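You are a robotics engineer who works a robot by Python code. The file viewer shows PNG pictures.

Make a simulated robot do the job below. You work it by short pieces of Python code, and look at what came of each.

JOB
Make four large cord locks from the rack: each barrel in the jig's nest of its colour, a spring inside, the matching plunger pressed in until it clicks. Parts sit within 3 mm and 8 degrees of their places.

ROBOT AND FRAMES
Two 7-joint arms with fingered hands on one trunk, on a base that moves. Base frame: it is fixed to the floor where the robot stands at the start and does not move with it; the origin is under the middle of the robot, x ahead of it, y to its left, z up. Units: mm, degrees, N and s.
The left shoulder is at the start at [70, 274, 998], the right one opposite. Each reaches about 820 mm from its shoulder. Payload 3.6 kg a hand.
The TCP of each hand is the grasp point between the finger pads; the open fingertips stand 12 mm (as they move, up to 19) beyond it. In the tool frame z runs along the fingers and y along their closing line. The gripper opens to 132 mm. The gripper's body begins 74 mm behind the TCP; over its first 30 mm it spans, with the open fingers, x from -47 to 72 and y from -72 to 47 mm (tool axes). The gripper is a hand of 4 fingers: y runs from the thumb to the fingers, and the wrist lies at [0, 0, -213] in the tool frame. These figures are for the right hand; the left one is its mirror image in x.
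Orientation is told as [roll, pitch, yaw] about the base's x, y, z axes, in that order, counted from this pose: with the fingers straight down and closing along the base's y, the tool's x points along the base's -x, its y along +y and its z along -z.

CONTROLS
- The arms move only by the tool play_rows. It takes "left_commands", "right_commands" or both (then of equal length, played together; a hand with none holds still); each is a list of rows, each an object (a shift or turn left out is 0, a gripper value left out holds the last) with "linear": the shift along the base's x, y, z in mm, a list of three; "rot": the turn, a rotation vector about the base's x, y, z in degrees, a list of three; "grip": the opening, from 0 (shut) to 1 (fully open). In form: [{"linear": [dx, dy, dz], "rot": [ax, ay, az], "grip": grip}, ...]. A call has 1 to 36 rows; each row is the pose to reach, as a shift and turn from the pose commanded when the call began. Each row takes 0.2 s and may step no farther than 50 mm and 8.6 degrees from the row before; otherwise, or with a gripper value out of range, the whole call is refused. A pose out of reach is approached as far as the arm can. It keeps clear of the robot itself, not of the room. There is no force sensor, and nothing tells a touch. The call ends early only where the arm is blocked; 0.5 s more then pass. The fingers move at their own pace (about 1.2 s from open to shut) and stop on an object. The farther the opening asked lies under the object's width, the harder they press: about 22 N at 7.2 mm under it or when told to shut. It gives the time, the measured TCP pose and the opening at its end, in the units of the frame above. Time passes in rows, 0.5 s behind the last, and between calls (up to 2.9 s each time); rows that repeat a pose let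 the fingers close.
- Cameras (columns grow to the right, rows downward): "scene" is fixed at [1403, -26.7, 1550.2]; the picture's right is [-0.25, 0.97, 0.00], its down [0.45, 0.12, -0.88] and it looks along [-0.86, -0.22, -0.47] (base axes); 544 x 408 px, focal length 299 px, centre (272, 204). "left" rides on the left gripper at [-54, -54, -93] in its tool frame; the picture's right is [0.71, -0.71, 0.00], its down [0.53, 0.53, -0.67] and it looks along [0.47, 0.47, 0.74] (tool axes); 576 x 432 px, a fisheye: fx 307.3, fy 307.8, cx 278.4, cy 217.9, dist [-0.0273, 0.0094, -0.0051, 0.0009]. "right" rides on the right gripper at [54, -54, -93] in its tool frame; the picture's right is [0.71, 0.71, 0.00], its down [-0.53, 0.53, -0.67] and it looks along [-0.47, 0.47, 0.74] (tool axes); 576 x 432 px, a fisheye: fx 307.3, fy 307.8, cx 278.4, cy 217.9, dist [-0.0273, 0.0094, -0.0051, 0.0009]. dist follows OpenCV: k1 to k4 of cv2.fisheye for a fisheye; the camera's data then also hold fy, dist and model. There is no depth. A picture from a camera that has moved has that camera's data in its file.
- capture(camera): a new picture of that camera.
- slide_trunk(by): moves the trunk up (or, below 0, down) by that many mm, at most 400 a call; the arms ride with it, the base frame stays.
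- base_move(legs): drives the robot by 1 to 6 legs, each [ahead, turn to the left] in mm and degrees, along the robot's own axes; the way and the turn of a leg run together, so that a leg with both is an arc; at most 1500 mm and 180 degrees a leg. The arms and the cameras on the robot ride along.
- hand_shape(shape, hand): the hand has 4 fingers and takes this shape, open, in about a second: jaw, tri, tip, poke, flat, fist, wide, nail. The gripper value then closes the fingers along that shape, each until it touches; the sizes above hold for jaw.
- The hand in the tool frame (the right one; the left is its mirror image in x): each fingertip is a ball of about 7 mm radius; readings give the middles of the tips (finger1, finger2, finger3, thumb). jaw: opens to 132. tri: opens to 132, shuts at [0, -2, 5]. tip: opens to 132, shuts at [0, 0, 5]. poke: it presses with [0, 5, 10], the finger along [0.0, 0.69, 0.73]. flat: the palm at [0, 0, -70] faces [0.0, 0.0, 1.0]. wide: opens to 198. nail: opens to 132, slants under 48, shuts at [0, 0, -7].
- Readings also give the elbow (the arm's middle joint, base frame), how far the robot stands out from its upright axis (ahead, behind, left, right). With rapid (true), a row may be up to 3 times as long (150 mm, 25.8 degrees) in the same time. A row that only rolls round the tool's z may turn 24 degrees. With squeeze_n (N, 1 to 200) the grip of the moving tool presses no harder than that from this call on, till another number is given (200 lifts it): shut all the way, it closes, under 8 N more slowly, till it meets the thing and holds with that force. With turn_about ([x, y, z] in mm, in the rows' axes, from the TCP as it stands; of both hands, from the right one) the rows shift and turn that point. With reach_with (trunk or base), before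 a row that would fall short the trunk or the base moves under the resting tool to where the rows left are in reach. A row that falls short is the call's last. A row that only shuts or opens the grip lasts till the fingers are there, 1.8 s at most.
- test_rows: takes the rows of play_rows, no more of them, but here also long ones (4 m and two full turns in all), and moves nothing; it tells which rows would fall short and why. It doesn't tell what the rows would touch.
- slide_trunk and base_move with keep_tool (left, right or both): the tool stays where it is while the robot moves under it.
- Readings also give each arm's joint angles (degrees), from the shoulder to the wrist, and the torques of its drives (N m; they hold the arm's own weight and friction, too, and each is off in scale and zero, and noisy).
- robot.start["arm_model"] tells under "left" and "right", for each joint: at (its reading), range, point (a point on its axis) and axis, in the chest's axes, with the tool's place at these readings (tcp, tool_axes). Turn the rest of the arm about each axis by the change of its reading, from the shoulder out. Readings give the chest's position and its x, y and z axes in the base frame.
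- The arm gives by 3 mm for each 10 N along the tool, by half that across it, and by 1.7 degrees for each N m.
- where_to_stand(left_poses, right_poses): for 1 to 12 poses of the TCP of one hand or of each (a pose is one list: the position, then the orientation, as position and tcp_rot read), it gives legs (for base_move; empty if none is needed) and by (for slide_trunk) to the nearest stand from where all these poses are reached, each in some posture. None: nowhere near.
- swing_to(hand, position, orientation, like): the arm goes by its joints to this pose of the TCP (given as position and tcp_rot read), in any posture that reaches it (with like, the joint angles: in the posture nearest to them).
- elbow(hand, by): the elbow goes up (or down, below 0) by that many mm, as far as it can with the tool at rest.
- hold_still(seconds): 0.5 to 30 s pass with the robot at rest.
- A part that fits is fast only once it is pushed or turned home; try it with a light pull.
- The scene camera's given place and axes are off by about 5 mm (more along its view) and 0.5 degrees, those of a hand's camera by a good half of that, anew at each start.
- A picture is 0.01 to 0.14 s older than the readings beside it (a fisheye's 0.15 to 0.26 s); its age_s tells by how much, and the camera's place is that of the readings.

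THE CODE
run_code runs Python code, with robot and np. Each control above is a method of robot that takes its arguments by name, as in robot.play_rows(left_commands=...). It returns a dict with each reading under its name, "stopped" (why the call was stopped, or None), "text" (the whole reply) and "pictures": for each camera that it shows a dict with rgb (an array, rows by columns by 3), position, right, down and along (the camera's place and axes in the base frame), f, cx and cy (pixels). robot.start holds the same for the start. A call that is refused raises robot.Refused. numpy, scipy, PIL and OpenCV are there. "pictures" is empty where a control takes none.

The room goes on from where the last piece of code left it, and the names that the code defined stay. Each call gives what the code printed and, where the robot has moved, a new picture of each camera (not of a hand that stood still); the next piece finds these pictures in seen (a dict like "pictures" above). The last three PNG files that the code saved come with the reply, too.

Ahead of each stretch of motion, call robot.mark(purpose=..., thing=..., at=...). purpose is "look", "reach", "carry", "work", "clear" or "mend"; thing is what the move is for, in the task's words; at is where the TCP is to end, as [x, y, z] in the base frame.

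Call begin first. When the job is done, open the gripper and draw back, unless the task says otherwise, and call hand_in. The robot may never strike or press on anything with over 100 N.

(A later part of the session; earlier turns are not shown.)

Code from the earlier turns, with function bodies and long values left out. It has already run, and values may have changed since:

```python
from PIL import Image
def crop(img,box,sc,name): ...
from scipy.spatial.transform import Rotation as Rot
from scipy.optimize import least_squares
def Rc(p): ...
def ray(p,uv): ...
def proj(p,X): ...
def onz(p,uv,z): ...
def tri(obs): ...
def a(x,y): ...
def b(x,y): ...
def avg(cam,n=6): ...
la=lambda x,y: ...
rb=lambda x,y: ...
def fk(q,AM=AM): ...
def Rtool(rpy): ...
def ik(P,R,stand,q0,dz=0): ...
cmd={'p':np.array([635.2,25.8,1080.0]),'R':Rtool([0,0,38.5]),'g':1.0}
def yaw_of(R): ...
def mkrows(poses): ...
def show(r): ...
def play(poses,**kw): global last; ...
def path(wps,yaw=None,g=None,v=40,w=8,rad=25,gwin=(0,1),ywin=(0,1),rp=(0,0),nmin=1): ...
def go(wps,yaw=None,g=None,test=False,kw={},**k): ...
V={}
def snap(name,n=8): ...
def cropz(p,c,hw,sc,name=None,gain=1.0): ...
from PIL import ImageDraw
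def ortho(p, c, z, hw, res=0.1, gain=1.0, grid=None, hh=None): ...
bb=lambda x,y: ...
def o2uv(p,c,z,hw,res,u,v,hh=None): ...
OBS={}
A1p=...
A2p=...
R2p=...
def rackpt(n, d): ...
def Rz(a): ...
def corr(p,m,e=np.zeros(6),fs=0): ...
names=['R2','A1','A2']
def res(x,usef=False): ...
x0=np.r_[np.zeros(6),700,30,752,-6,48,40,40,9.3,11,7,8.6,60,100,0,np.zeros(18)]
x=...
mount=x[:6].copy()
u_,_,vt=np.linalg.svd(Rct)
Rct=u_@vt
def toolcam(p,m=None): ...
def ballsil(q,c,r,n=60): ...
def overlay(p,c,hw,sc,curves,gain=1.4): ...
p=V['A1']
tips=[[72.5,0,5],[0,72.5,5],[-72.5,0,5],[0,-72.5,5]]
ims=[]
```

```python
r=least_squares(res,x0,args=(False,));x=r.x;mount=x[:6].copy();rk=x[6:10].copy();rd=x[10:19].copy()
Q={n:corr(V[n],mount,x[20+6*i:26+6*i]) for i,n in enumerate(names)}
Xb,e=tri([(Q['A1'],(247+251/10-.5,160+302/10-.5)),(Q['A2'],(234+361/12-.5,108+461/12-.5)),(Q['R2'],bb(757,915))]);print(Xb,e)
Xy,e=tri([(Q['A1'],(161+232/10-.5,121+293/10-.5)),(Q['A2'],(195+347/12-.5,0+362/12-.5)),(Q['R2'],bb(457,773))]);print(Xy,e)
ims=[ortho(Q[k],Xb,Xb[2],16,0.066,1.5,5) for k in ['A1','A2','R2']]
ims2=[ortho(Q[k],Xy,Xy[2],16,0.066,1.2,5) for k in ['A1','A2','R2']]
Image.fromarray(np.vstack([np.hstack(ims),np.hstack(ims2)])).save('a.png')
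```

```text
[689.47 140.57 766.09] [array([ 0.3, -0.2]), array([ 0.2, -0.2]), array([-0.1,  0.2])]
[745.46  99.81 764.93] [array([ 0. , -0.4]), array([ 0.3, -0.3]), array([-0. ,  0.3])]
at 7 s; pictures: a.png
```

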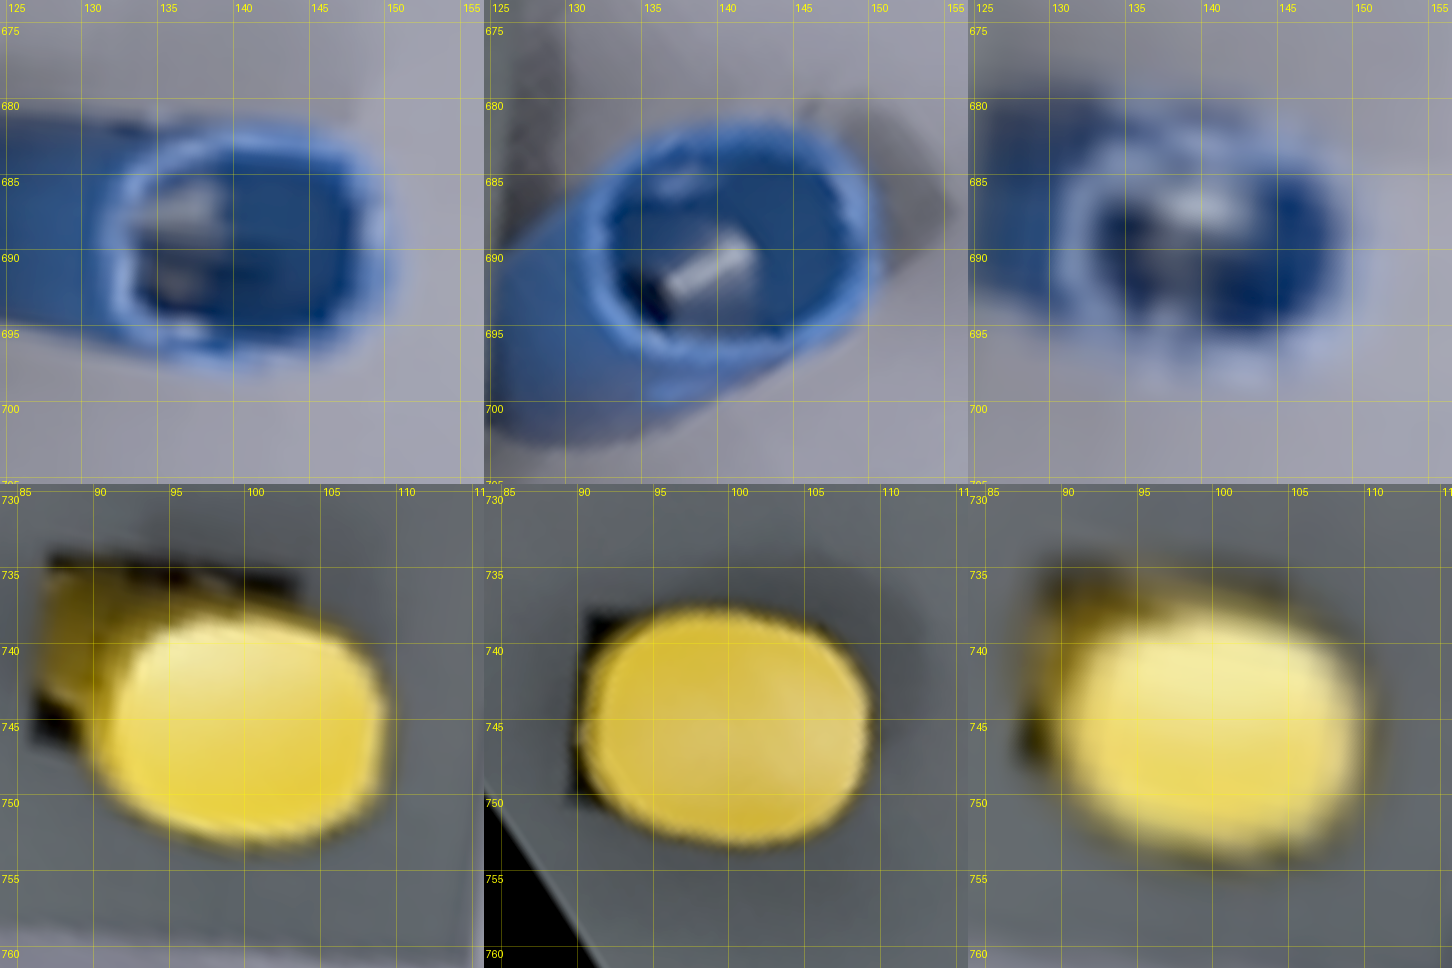

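```python
from scipy.ndimage import map_coordinates,gaussian_filter,gaussian_filter1d
def lum(p): return p['rgb'].astype(float)@[.299,.587,.114]
def sup(c,yaw,a_,b_,n,t):
    # a_: half length along the long axis (y at yaw 0), b_: half width
    r_=(np.abs(np.cos(t)/b_)**n+np.abs(np.sin(t)/a_)**n)**(-1/n)
    L=np.stack([r_*np.cos(t),r_*np.sin(t),0*t],-1)
    return L@Rz(yaw).T+c
def search(q,uv,nrm,mode,rngpx=2.5,img=None):
    Lm=lum(q) if img is None else img
    s_=np.arange(-rngpx-2,rngpx+2.01,.1)
    P=uv[:,None,:]+s_[None,:,None]*nrm[:,None,:]
    prof=map_coordinates(Lm,[P[...,1],P[...,0]],order=3,mode='nearest')
    if mode=='ridge': f=-gaussian_filter1d(prof,7,axis=1,order=2)*100
    elif mode=='up': f=gaussian_filter1d(prof,5,axis=1,order=1)*10
    elif mode=='down': f=-gaussian_filter1d(prof,5,axis=1,order=1)*10
    else: f=np.abs(gaussian_filter1d(prof,5,axis=1,order=1))*10
    ok=np.abs(s_)<=rngpx;f[:,~ok]=-1e9
    i=f.argmax(1);st=f[np.arange(len(i)),i];st[np.abs(s_[i])>rngpx-.11]=0
    return uv+s_[i,None]*nrm,st
def fitring(qs,par,free,mode='ridge',tmask=None,thr=2.0,iters=(2.5,2,1.5,1.5),imgs=None):
    par=np.array(par,float);t=np.linspace(0,2*np.pi,72,endpoint=False);free=list(free)
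    for rg in iters:
        M=[]
        for j,q in enumerate(qs):
            tt=t if tmask is None or tmask[j] is None else t[tmask[j](np.degrees(t))]
            uv=proj(q,sup(par[:3],*par[3:],tt));uv2=proj(q,sup(par[:3],*par[3:],tt+.01))
            tg=uv2-uv;tg/=np.linalg.norm(tg,axis=1)[:,None];nr=np.stack([tg[:,1],-tg[:,0]],-1)
            sg=np.sign(((uv-proj(q,par[:3]))*nr).sum(1));nr*=sg[:,None]
            m,st=search(q,uv,nr,mode,rg,None if imgs is None else imgs[j]);k=st>thr
            M.append((q,tt[k],m[k],nr[k]))
        def f(z):
            pp=par.copy();pp[free]=z
            return np.concatenate([((proj(q,sup(pp[:3],*pp[3:],tt))-m)*nr).sum(1) for q,tt,m,nr in M])
        r=least_squares(f,par[free],loss='soft_l1',f_scale=.3);par[free]=r.x
    sd=np.sqrt(np.diag(np.linalg.pinv(r.jac.T@r.jac)))*np.std(r.fun)
    return par,sd,np.std(r.fun),len(r.fun),M
T72=np.linspace(0,2*np.pi,73)
for qs in (['A1'],['A2'],['A1','A2']):
    par,sd,rm,n,M=fitring([Q[k] for k in qs],[689.5,140.6,766.1,0,8.8,7.2,2.6],[0,1,3,4,5,6]+([2] if len(qs)>1 else []))
    print(qs,par,sd,rm,n)
ims=[overlay(Q[k],proj(Q[k],par[:3]),22,16,[(proj(Q[k],sup(par[:3],*par[3:],T72)),(255,0,0))]) for k in ['A1','A2']]
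Image.fromarray(np.hstack(ims)).save('a.png')
print(fitring([Q['A2']],[745.5,99.8,764.5,-5,9.5,8,2.6],[0,1,3,4,5,6],'down')[:4])
```

```text
['A1'] [690.19 141.92 766.1   -0.36   9.51   7.33   2.61] [0.07 0.1  1.91 0.16 0.1  0.2 ] 0.3946192493138131 64
['A2'] [689.03 140.83 766.1   13.27   8.8    7.66   2.39] [0.1  0.1  3.35 0.17 0.15 0.17] 0.5394619703345598 71
['A1', 'A2'] [689.88 139.89 767.86   6.13   8.57   7.18   2.62] [0.06 0.12 1.65 0.09 0.07 0.12 0.21] 0.43834270984544305 123
(array([745.59,  99.77, 764.5 ,  -6.61,   9.41,   7.42,   2.39]), array([0.03, 0.04, 0.85, 0.05, 0.04, 0.06]), np.float64(0.29714982778416643), 72)
at 7 s; pictures: a.png
```

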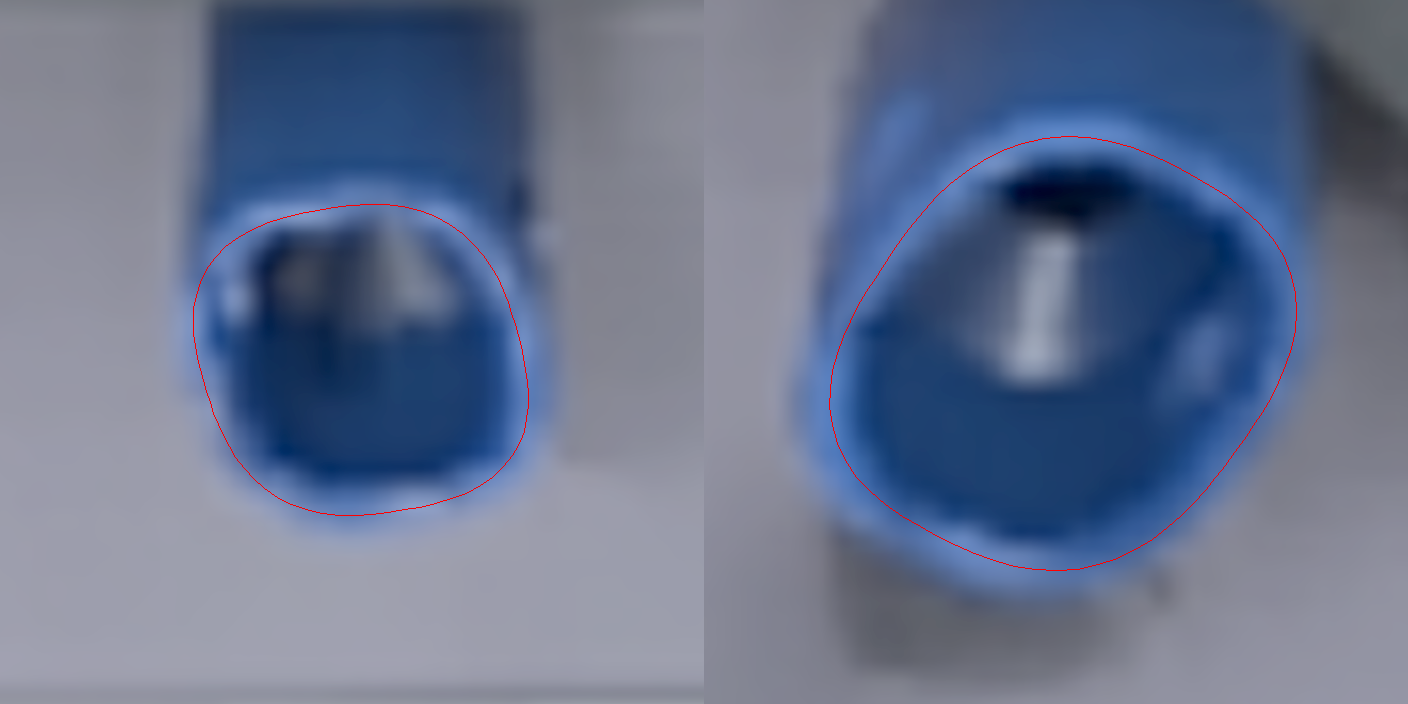

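```python
for qs in (['A1'],['A2'],['A1','A2']):
    par,sd,rm,n,M=fitring([Q[k] for k in qs],[689.5,140.6,766.1,3,8.0,6.5,2.5],[0,1,3,4,5,6]+([2] if len(qs)>1 else []),'up',thr=6)
    print(qs,par,sd,rm,n)
ims=[overlay(Q[k],proj(Q[k],par[:3]),22,16,[(proj(Q[k],sup(par[:3],*par[3:],T72)),(255,0,0))]) for k in ['A1','A2']]
def gray(p):
    q=dict(p);L=lum(p);q['rgb']=np.repeat(np.clip((L-20)*2,0,255)[...,None],3,2).astype(np.uint8);return q
ims2=[ortho(gray(Q[k]),par,par[2],17.6,0.05,1,None) for k in ['A1','A2']]
Image.fromarray(np.vstack([np.hstack(ims),np.hstack(ims2)])).save('a.png')
```

```text
['A1'] [690.1  140.97 766.1    4.77   7.53   6.59   2.89] [0.07 0.09 2.29 0.11 0.08 0.27] 0.3983919585993667 69
['A2'] [689.47 140.67 766.1    0.44   8.02   6.47   2.54] [0.04 0.05 1.29 0.07 0.06 0.1 ] 0.31791767806036386 69
['A1', 'A2'] [689.88 140.01 767.48   2.38   7.78   6.48   2.62] [0.05 0.1  1.48 0.07 0.05 0.11 0.17] 0.37781615917823325 135
at 7 s; pictures: a.png
```

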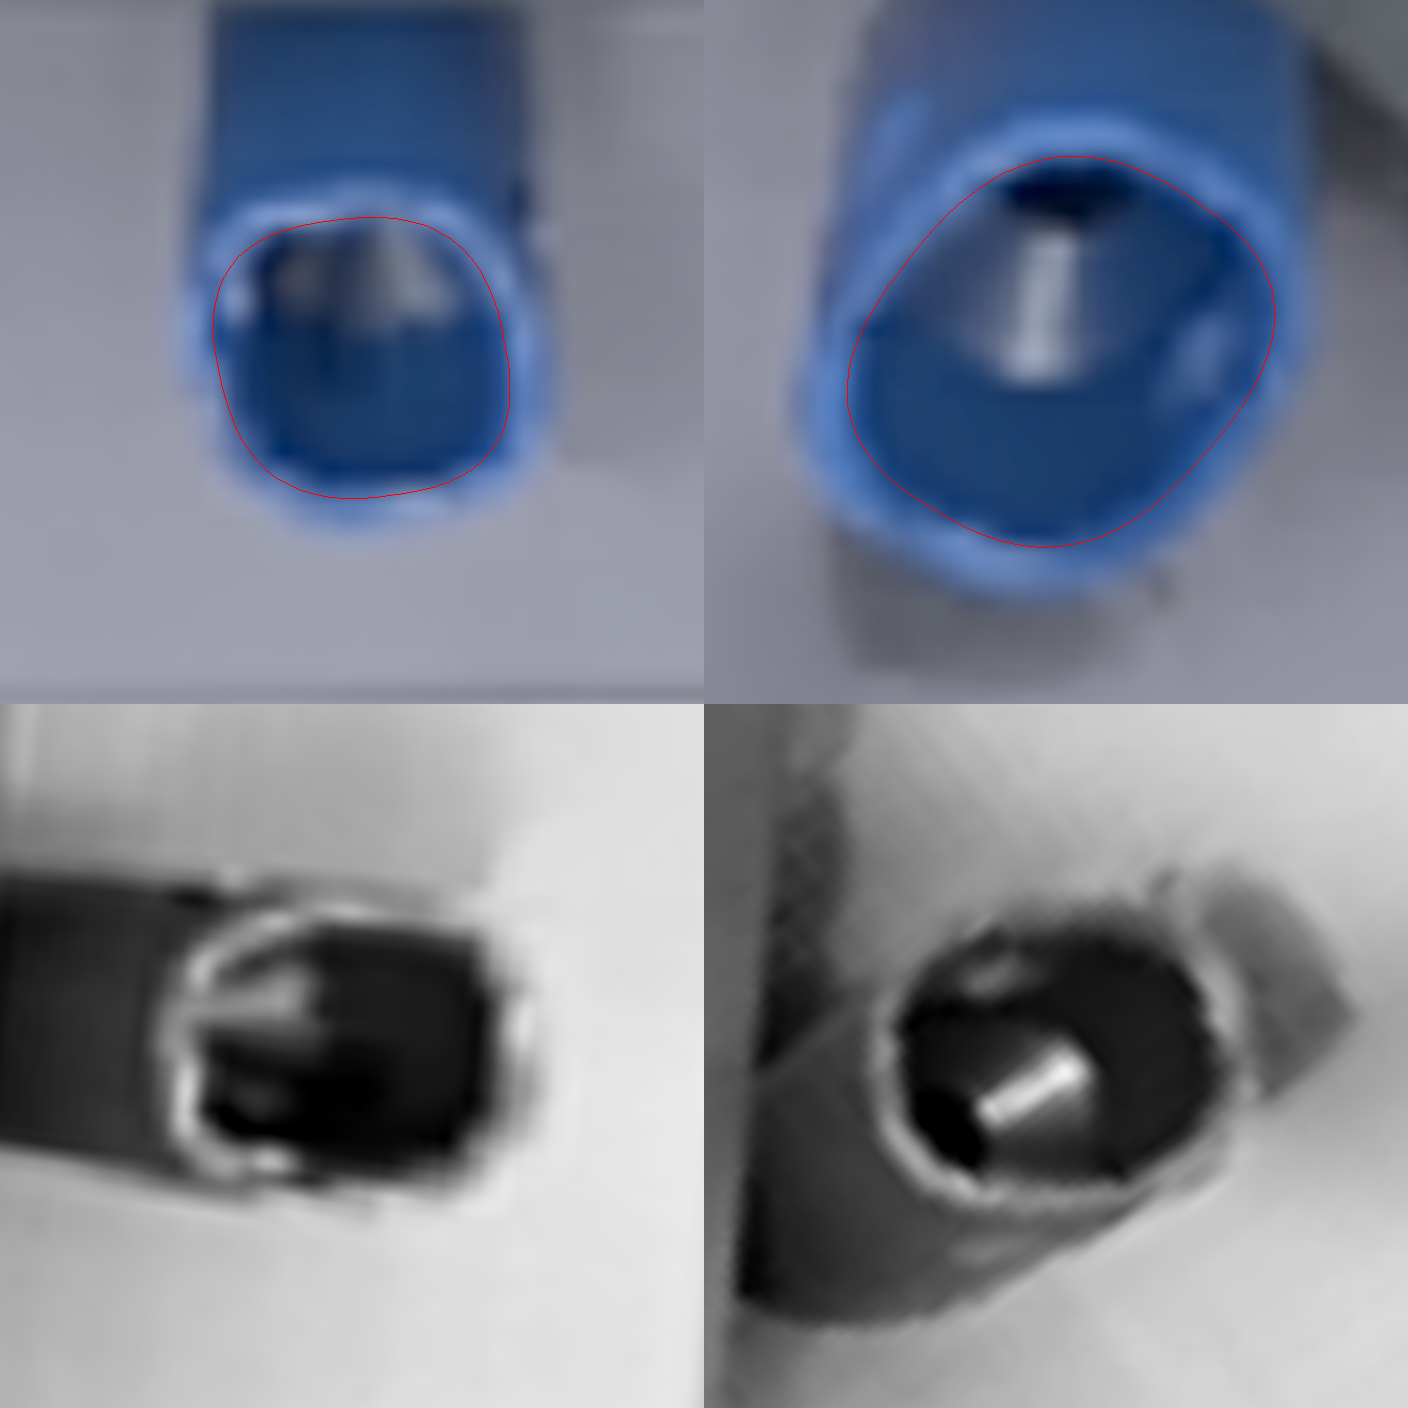

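```python
off=np.array([0.2,-1.5,2.1])   # true TCP minus commanded
robot.mark(purpose="reach",thing="blue barrel",at=[689.6,140.5,766.5])
r=go([np.array([689.6,140.5,785])-off],yaw=93,g=0.30,v=15,nmin=5)
p=snap('A3',12)
Image.fromarray(p['rgb']).resize((1440,1080),Image.BICUBIC).save('a.png')
```

```text
t 8.6 stop None | pos [686.9, 142.3, 784.1] rot [0.1, 0.3, 92.9] w 58.4 | cmd [689.4 142.  782.9] [ 0.  0. 93.]
  tips [[32.8, -0.4, 6.4], [0.1, 31.4, 6.6], [-31.4, -0.3, 5.6], [0.5, -41.9, 5.9]] q [97.4, 57.9, -86.9, 82.3, -78.1, 81.3, 78.8] tq [14.32, 5.02, 5.4, -0.77, 0.01, 0.19, 0.07]
std 3.1999543733405784 t None
at 9 s; pictures: scene, right, a.png
```

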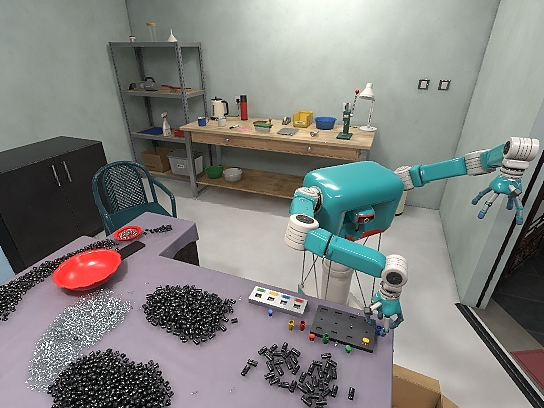

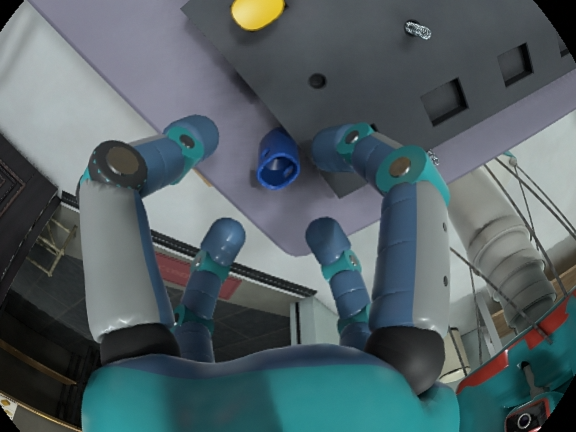

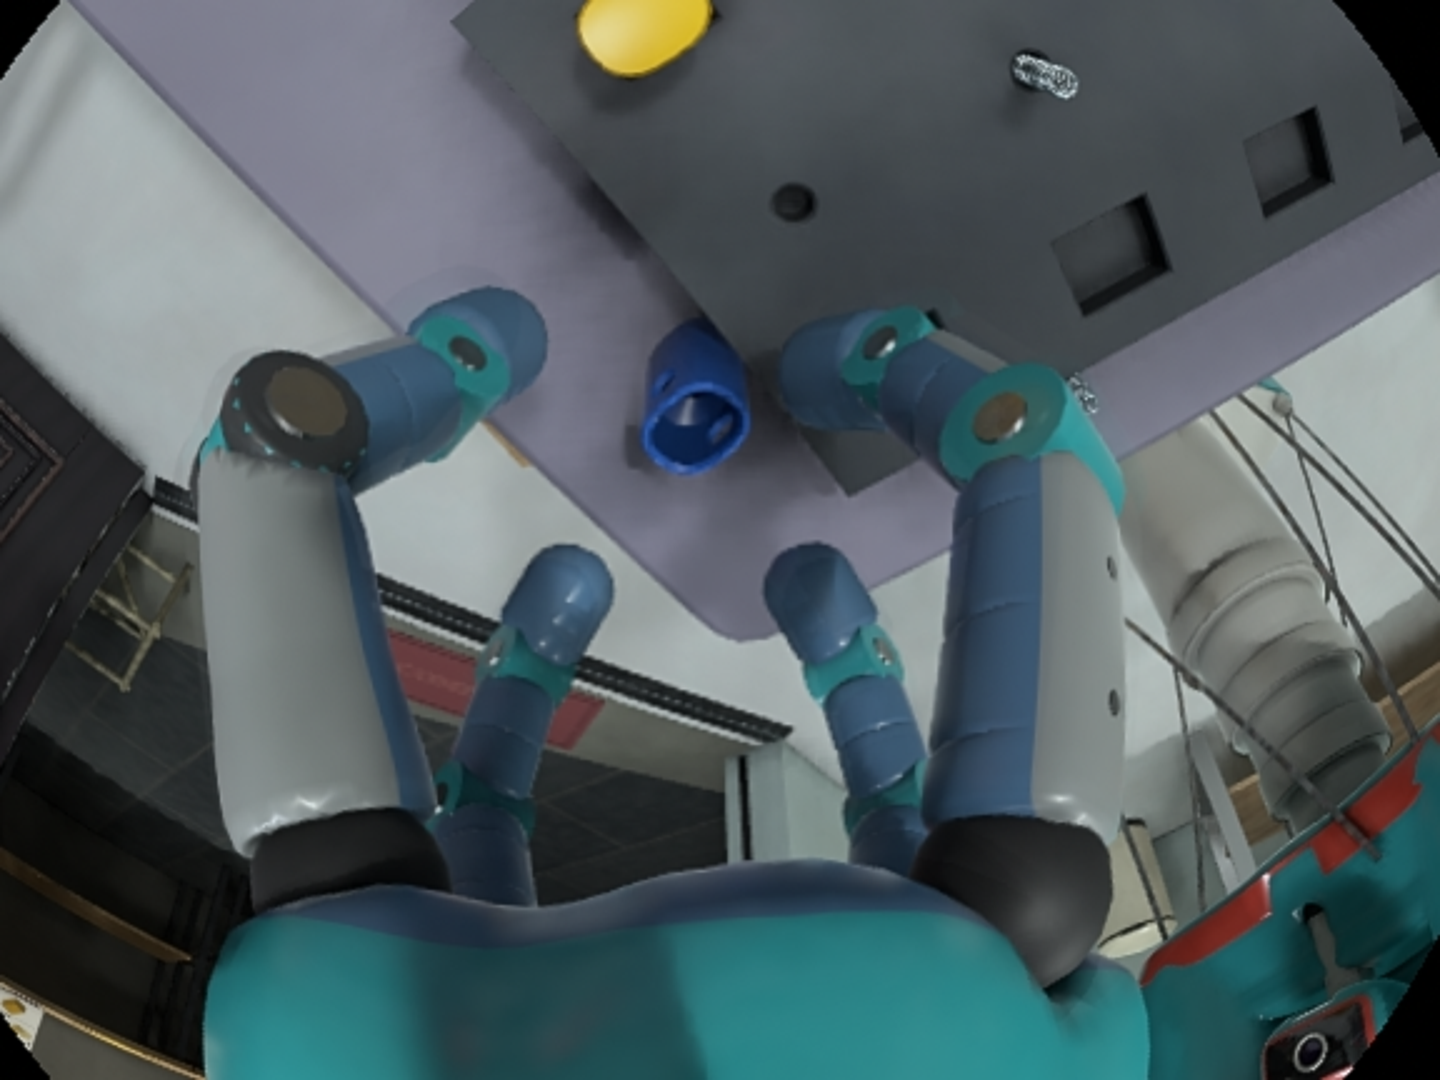

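```python
r=robot.capture(camera='right');print(r['text'],list(r.keys()))
p=snap('A3',12)
Image.fromarray(p['rgb']).resize((1440,1080),Image.BICUBIC).save('a.png')
print(robot.test_rows(right_commands=[{'linear':[0,0,0]}])['text'])
```

```text
taken ['stopped', 'text', 'taken', 'pictures']
std 4.319020523023183 t None
every row is in reach
right fingertips at the last pose, as now bent (base frame): [[690.0, 114.0, 780.0], [661.0, 140.0, 780.0], [687.0, 168.0, 780.0], [719.0, 143.0, 780.0]]
at 9 s; pictures: scene, a.png
```

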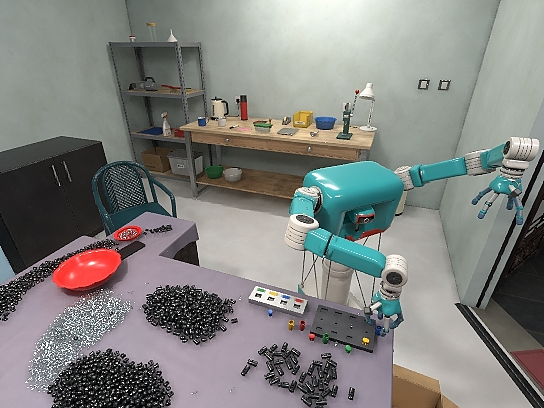

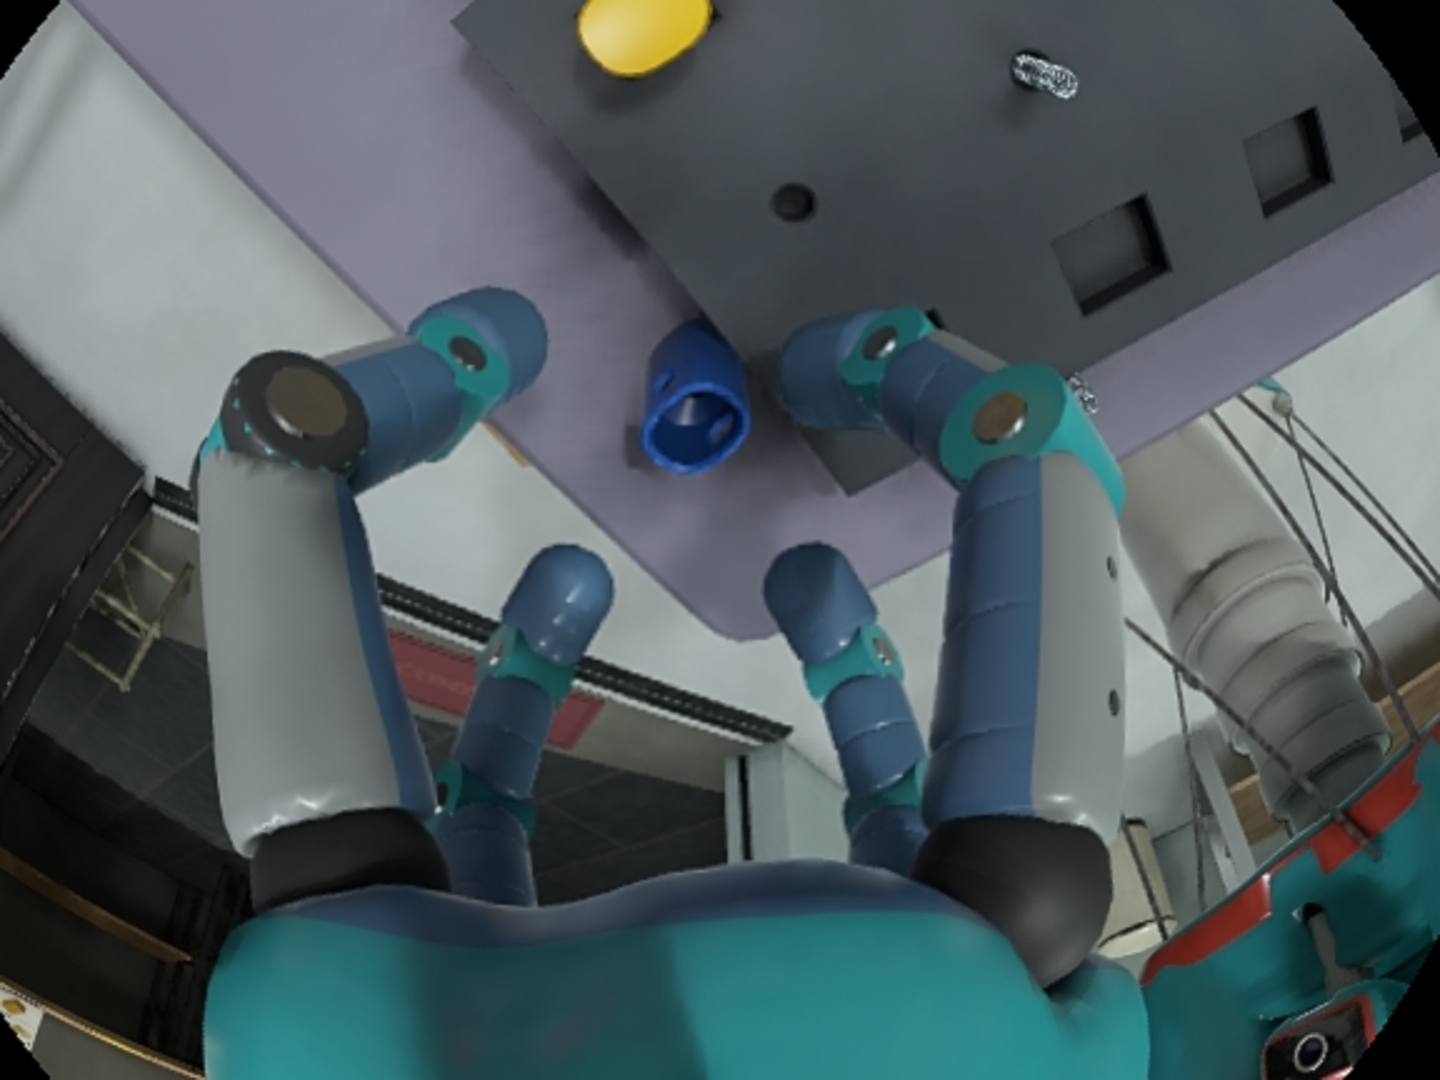

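```python
def seg(a_,b_,step=1.5,trim=1.5):
    a_=np.array(a_,float);b_=np.array(b_,float);L=np.linalg.norm(b_-a_);d=(b_-a_)/L
    s_=np.arange(trim,L-trim+1e-6,step);return a_+s_[:,None]*d,np.tile(d,(len(s_),1))
def rect(cx,cy,hx,hy,step=1.5,z=0):
    C=[(cx-hx,cy-hy,z),(cx+hx,cy-hy,z),(cx+hx,cy+hy,z),(cx-hx,cy+hy,z)];P=[];N=[]
    for i in range(4):
        p_,d=seg(C[i],C[(i+1)%4],step);P.append(p_);N.append(np.stack([d[:,1],-d[:,0],0*d[:,0]],-1))
    return np.vstack(P),np.vstack(N)  # N outward
def rackedges(d):
    P=[];N=[];K=[]
    p_,n_=rect(0,0,d[7],d[8],3);P.append(p_);N.append(n_);K+=[0]*len(p_)
    for i in range(1,5):
        y=(i-2.5)*d[0]
        for cx,hx,hy in [(-d[1],d[3],d[4])]+([(d[2],d[5],d[6])] if i<4 else []):
            p_,n_=rect(cx,y,hx,hy);P.append(p_);N.append(-n_);K+=[1]*len(p_)
        if i!=3:
            t=np.linspace(0,2*np.pi,16,endpoint=False);n_=np.stack([np.cos(t),np.sin(t),0*t],-1)
            P.append(n_*3.55+[0,y,0]);N.append(-n_);K+=[1]*16
    return np.vstack(P),np.vstack(N),np.array(K)   # N points away from the top face
def inview(q,uv):
    return (uv[:,0]>6)&(uv[:,0]<570)&(uv[:,1]>6)&(uv[:,1]<426)&(np.hypot(uv[:,0]-278.4,uv[:,1]-217.9)<315)&(uv[:,1]<345)
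def measure(q,P,N,K,kind,rg):
    uv=proj(q,P);Tn=np.cross(N,[0,0,1.]);tg=proj(q,P+.1*Tn)-uv;tg/=np.linalg.norm(tg,axis=1)[:,None]
    nr=np.stack([tg[:,1],-tg[:,0]],-1);nr*=np.sign(((proj(q,P+.1*N)-uv)*nr).sum(1))[:,None]
    ok=inview(q,uv);idx=np.where(ok)[0]
    if len(idx)==0: return idx,np.zeros((0,2)),np.zeros((0,2))
    uv,nr=uv[idx],nr[idx]
    m,st=search(q,uv,nr,'down',rg)
    vis=((q['position']-P[idx])*N[idx]).sum(1)/np.linalg.norm(q['position']-P[idx],axis=1)   # >0: the side wall is seen
    if kind=='rack':
        m2,st2=search(q,uv,nr,'up',rg);o=(K[idx]==0)&(vis<0.02);m[o]=m2[o];st[o]=st2[o]
        st[(K[idx]==0)&(vis>=-0.02)&(vis<0.12)]=0
    ins=np.clip(np.round(m-nr*3).astype(int),0,[575,431]);c=q['rgb'][ins[:,1],ins[:,0]].astype(float)
    out_=np.clip(np.round(m+nr*2).astype(int),0,[575,431]);c2=q['rgb'][out_[:,1],out_[:,0]].astype(float)
    sat=(c.max(1)-c.min(1))/(c.max(1)+1);sat2=(c2.max(1)-c2.min(1))/(c2.max(1)+25)
    if kind=='rack': good=(sat<.2)&(c.mean(1)<115)&(c.mean(1)>45)&(st>3)&(sat2<.25)
    else: good=(sat<.17)&(c.mean(1)>140)&(st>6)&(sat2<.3)
    return idx[good],m[good],nr[good]
MODELS={}
def world(kind):
    pose,d,fn=MODELS[kind];P,N,K=fn(d);R=Rz(pose[3]);return P@R.T+pose[:3],N@R.T,K
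MODELS['rack']=(rk,rd,rackedges)
def tcp_of(q):
    qt=toolcam(q);R=Rc(q)@Rc(qt).T;return q['position']-R@qt['position'],R
def pnp(name,kinds=('rack',),rgs=(7,4,2.5,1.5,1.5),sp=1.5,sr=.15,verbose=True):
    p=V[name];e=np.zeros(6)
    W={k:world(k) for k in kinds}
    q0=corr(p,mount);t0,_=tcp_of(q0)
    if 'cmdp' in p: e[:3]=0.6*(p['cmdp']+off-t0)
    e0=e.copy()
    for rg in rgs:
        q=corr(p,mount,e);M=[(W[k][0],)+measure(q,*W[k],k,rg) for k in kinds]
        P=np.vstack([m[0][m[1]] for m in M]);mm=np.vstack([m[2] for m in M]);nr=np.vstack([m[3] for m in M])
        def f(e): return np.r_[((proj(corr(p,mount,e),P)-mm)*nr).sum(1)/.6,(e[:3]-e0[:3])/sp,e[3:]/sr]
        r=least_squares(f,e,loss='soft_l1',f_scale=1.0 if rg>2 else .6);e=r.x
    q=corr(p,mount,e);Q[name]=q;t,R=tcp_of(q);q['T']=t;q['TR']=R;q['meas']=mm;q['e']=e
    sd=np.sqrt(np.diag(np.linalg.inv(r.jac.T@r.jac)))
    if verbose: print(name,'n',len(P),'rms px',round(np.std(r.fun[:-6])*.6,2),'e',e,'sd',sd[:3],'| TCP',t,yaw_of(R),'-cmd',t-p['cmdp'] if 'cmdp' in p else '')
    return q
def drawfit(q,kinds,name,sc=2.5,extra=[]):
    I=Image.fromarray(q['rgb']).resize((int(576*sc),int(432*sc)),Image.BICUBIC);d=ImageDraw.Draw(I)
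    for k in kinds:
        for u,v in proj(q,world(k)[0]): d.point(((u+.5)*sc-.5,(v+.5)*sc-.5),fill=(255,0,0))
    for u,v in q['meas']: d.point(((u+.5)*sc-.5,(v+.5)*sc-.5),fill=(0,255,0))
    for cv,col in extra: d.line([((u+.5)*sc-.5,(v+.5)*sc-.5) for u,v in cv],fill=col)
    I.save(name)
for n in ['A1','A2','A3']: q=pnp(n)
drawfit(q,['rack'],'a.png')
for qs in (['A2'],['A3'],['A1','A2','A3']):
    par,sd,rm,n,M=fitring([Q[k] for k in qs],[689.5,140.6,766.5,3,8.0,6.5,2.5],[0,1,3,4,5,6]+([2] if len(qs)>1 else []),'up',thr=6)
    print(qs,par,sd,rm,n)
Image.fromarray(np.hstack([overlay(q,proj(q,par[:3]),28,12,[(proj(q,sup(par[:3],*par[3:],T72)),(255,0,0))]),ortho(gray(q),par,par[2],16.8,0.05,1,None)])).save('b.png')
```

```text
A1 n 273 rms px 0.37 e [ 0.97  1.63 -1.33 -0.29  0.11  0.23] sd [0.62 0.57 0.32] | TCP [680.68  83.17 851.98] [-0.14  0.29 38.73] -cmd [ 0.68 -1.83  1.98]
A2 n 216 rms px 0.37 e [-1.08 -0.45  1.36  0.1  -0.06 -0.46] sd [0.48 0.51 0.24] | TCP [690.24 129.36 827.11] [ 0.13 -0.03 83.62] -cmd [ 0.24 -0.64  2.11]
A3 n 159 rms px 0.5 e [-0.03  1.2   1.57  0.11 -0.68  0.35] sd [0.62 0.48 0.63] | TCP [689.27 142.5  785.02] [-0.5   0.22 93.1 ] -cmd [-0.13  0.5   2.12]
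['A2'] [689.42 140.48 766.5    0.28   7.99   6.45   2.54] [0.04 0.05 1.31 0.07 0.06 0.1 ] 0.3210759307406885 69
['A3'] [689.03 140.48 766.5    0.75   8.04   6.72   2.34] [0.06 0.07 2.52 0.09 0.07 0.12] 0.4810537303365326 68
['A1', 'A2', 'A3'] [689.83 139.75 768.08   1.     7.85   6.52   2.44] [0.05 0.08 1.35 0.06 0.05 0.08 0.14] 0.42527658007323343 202
at 9 s; pictures: a.png, b.png
```

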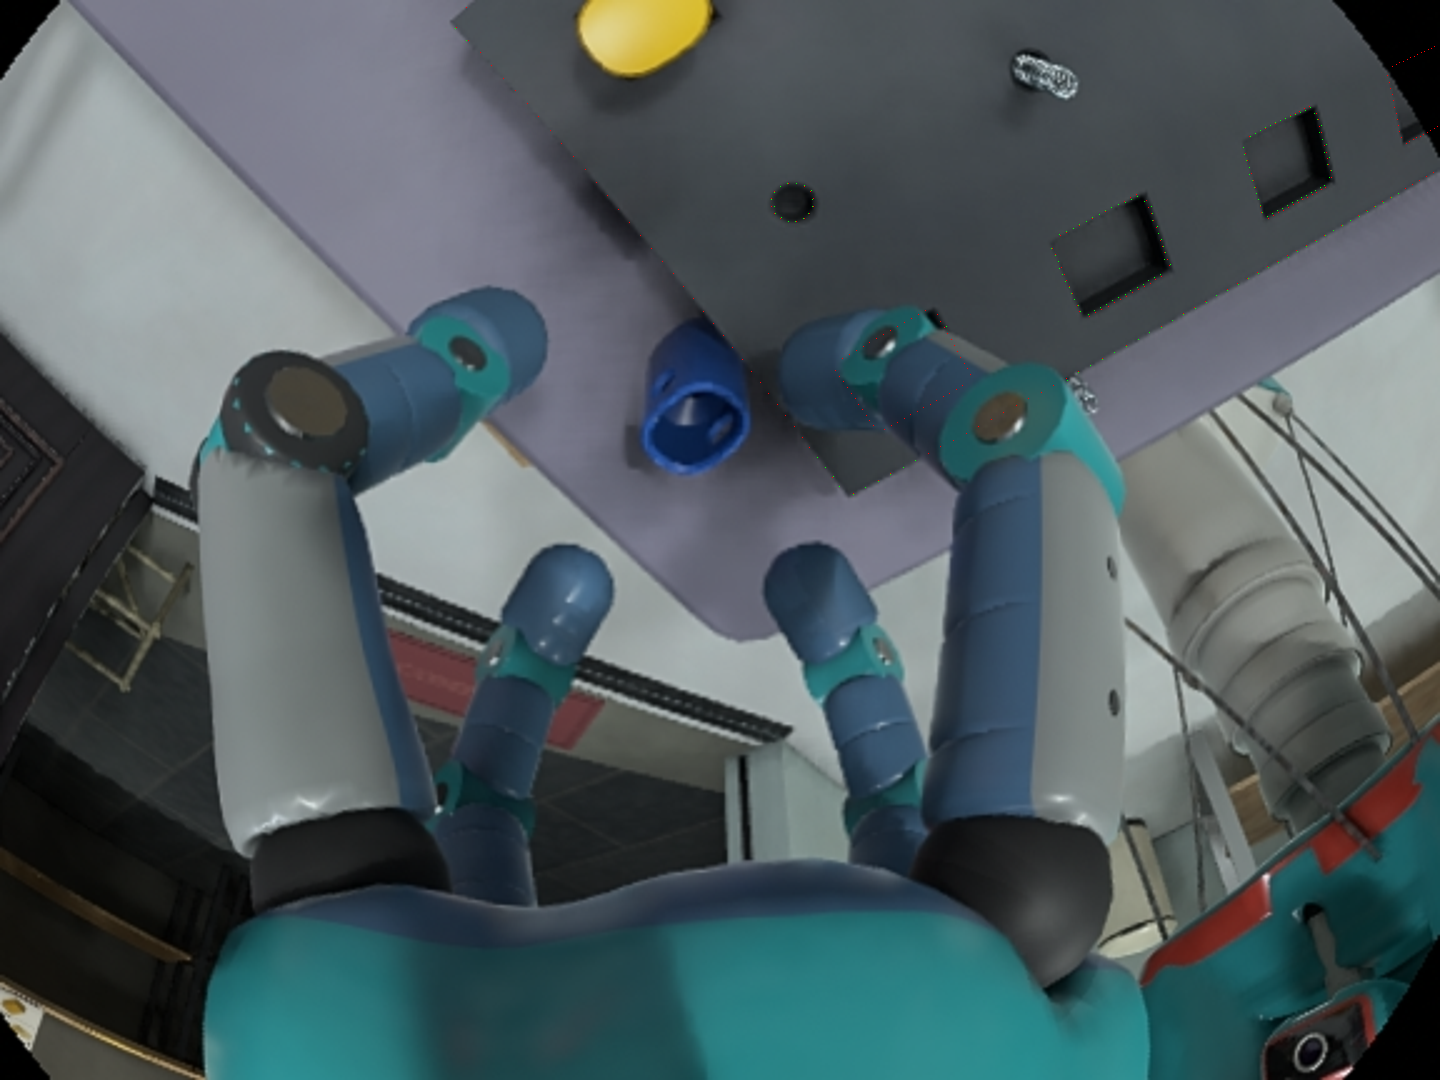

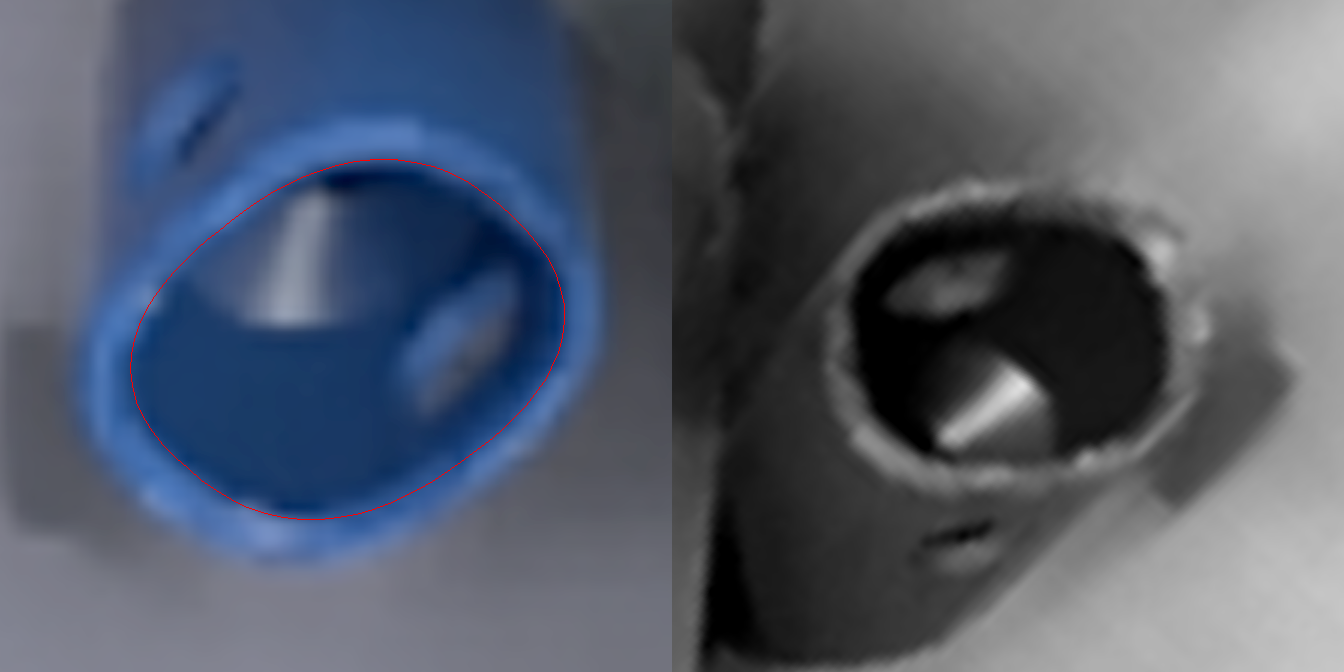

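```python
off=np.array([0.0,0.0,2.1])
robot.mark(purpose="reach",thing="blue barrel",at=[689.7,140.0,767.5])
tgt=np.array([689.7,140.0,767.5])-off
out,y1=path([tgt+[0,0,9],tgt],yaw=92,g=0.21,v=6,gwin=(0,.3),ywin=(0,.5))
out+=[(tgt,out[-1][1],0.21)]
r=play(out);cmd['yaw']=y1
p=snap('A4',8);q=pnp('A4')
par=fitring([q],[689.7,140,767.5,1,7.9,6.5,2.5],[0,1,3],'up',thr=6);print(par[:4]);par=par[0]
print('barrel in tool',q['TR'].T@(par[:3]-q['T']))
drawfit(q,['rack'],'a.png',extra=[(proj(q,sup(par[:3],*par[3:],T72)),(255,0,0))])
```

```text
t 10.3 stop None | pos [687.8, 139.5, 767.5] rot [0.2, 0.2, 92.5] w 28.2 | cmd [689.7 140.  765.4] [ 0.  0. 92.]
  tips [[20.5, 0.1, 5.1], [0.5, 19.4, 5.0], [-20.7, -0.1, 5.2], [0.6, -20.6, 4.4]] q [95.8, 57.7, -87.4, 82.7, -79.2, 79.5, 79.6] tq [14.56, 4.98, 5.04, -1.03, 0.03, 0.23, -0.02]
std 3.619704898913137 t None
A4 n 161 rms px 0.57 e [ 1.16  1.74  1.55  0.06 -0.41  0.22] sd [0.37 0.3  0.31] | TCP [689.4  140.69 766.81] [-0.26  0.23 92.5 ] -cmd [-0.3   0.69  1.41]
(array([689.76, 141.75, 767.5 ,  -5.52,   7.9 ,   6.5 ,   2.5 ]), array([0.07, 0.07, 2.58]), np.float64(0.5032446152306312), 63)
barrel in tool [-1.04 -0.41 -0.69]
at 10 s; pictures: scene, right, a.png
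```

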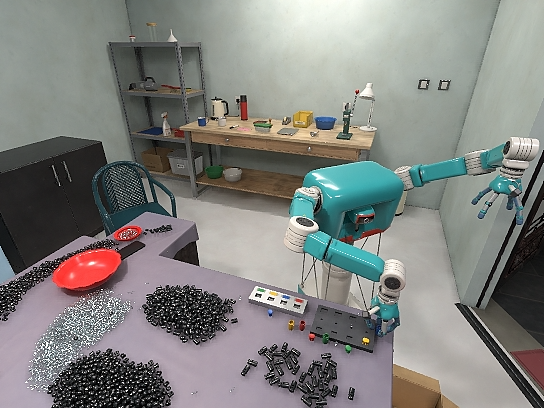

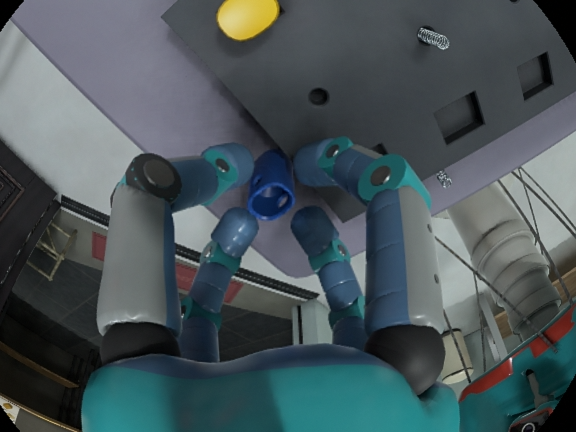

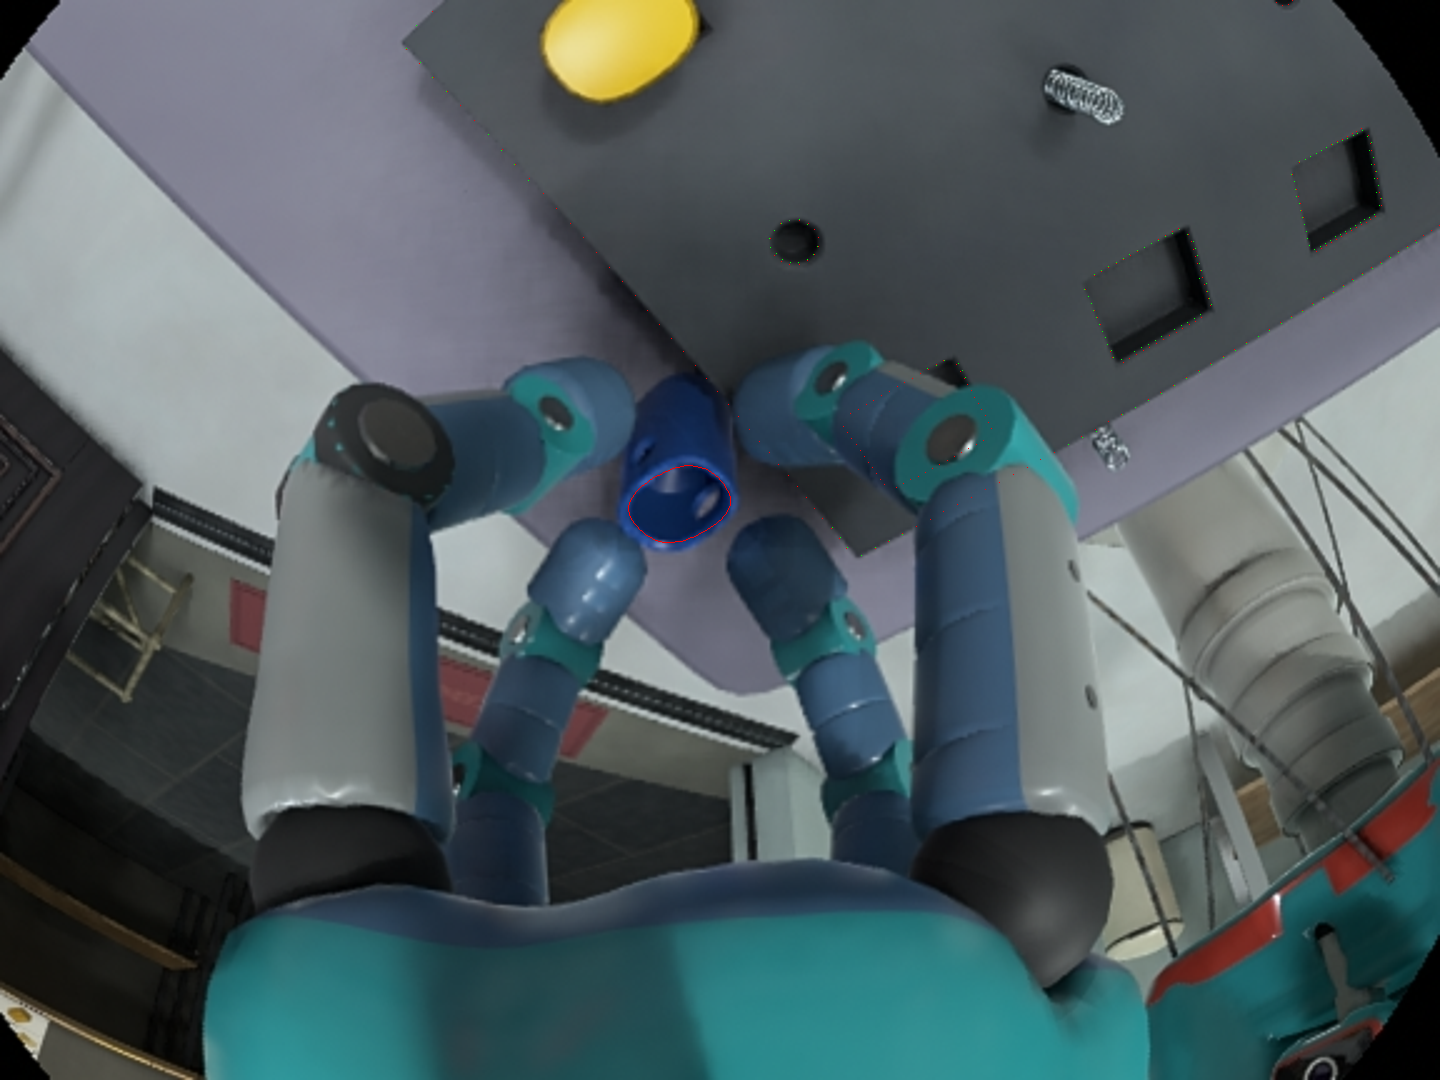

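```python
p=snap('A4',12);q=pnp('A4')
par=fitring([q],[689.7,141,767.5,1,7.9,6.5,2.5],[0,1,3,4,5,6],'up',thr=4);print(par[:4]);par=par[0]
cv=[(proj(q,sup(par[:3],*par[3:],T72)),(255,0,0)),(proj(q,sup(par[:3]-[0,0,26],par[3],9.7,8.1,2.5,T72)),(255,255,0))]
Image.fromarray(np.hstack([overlay(q,(272,185),50,9,cv,1.7),ortho(gray(q),par,par[2],18,0.04,1,None)])).save('b.png')
```

```text
std 4.478170584114836 t None
A4 n 162 rms px 0.57 e [ 1.15  1.7   1.56  0.07 -0.42  0.21] sd [0.37 0.31 0.31] | TCP [689.4  140.67 766.82] [-0.27  0.22 92.49] -cmd [-0.3   0.67  1.42]
(array([689.54, 141.85, 767.5 ,   6.14,   7.85,   6.81,   2.62]), array([0.06, 0.06, 2.51, 0.09, 0.08, 0.15]), np.float64(0.49121336904346163), 64)
at 10 s; pictures: b.png
```

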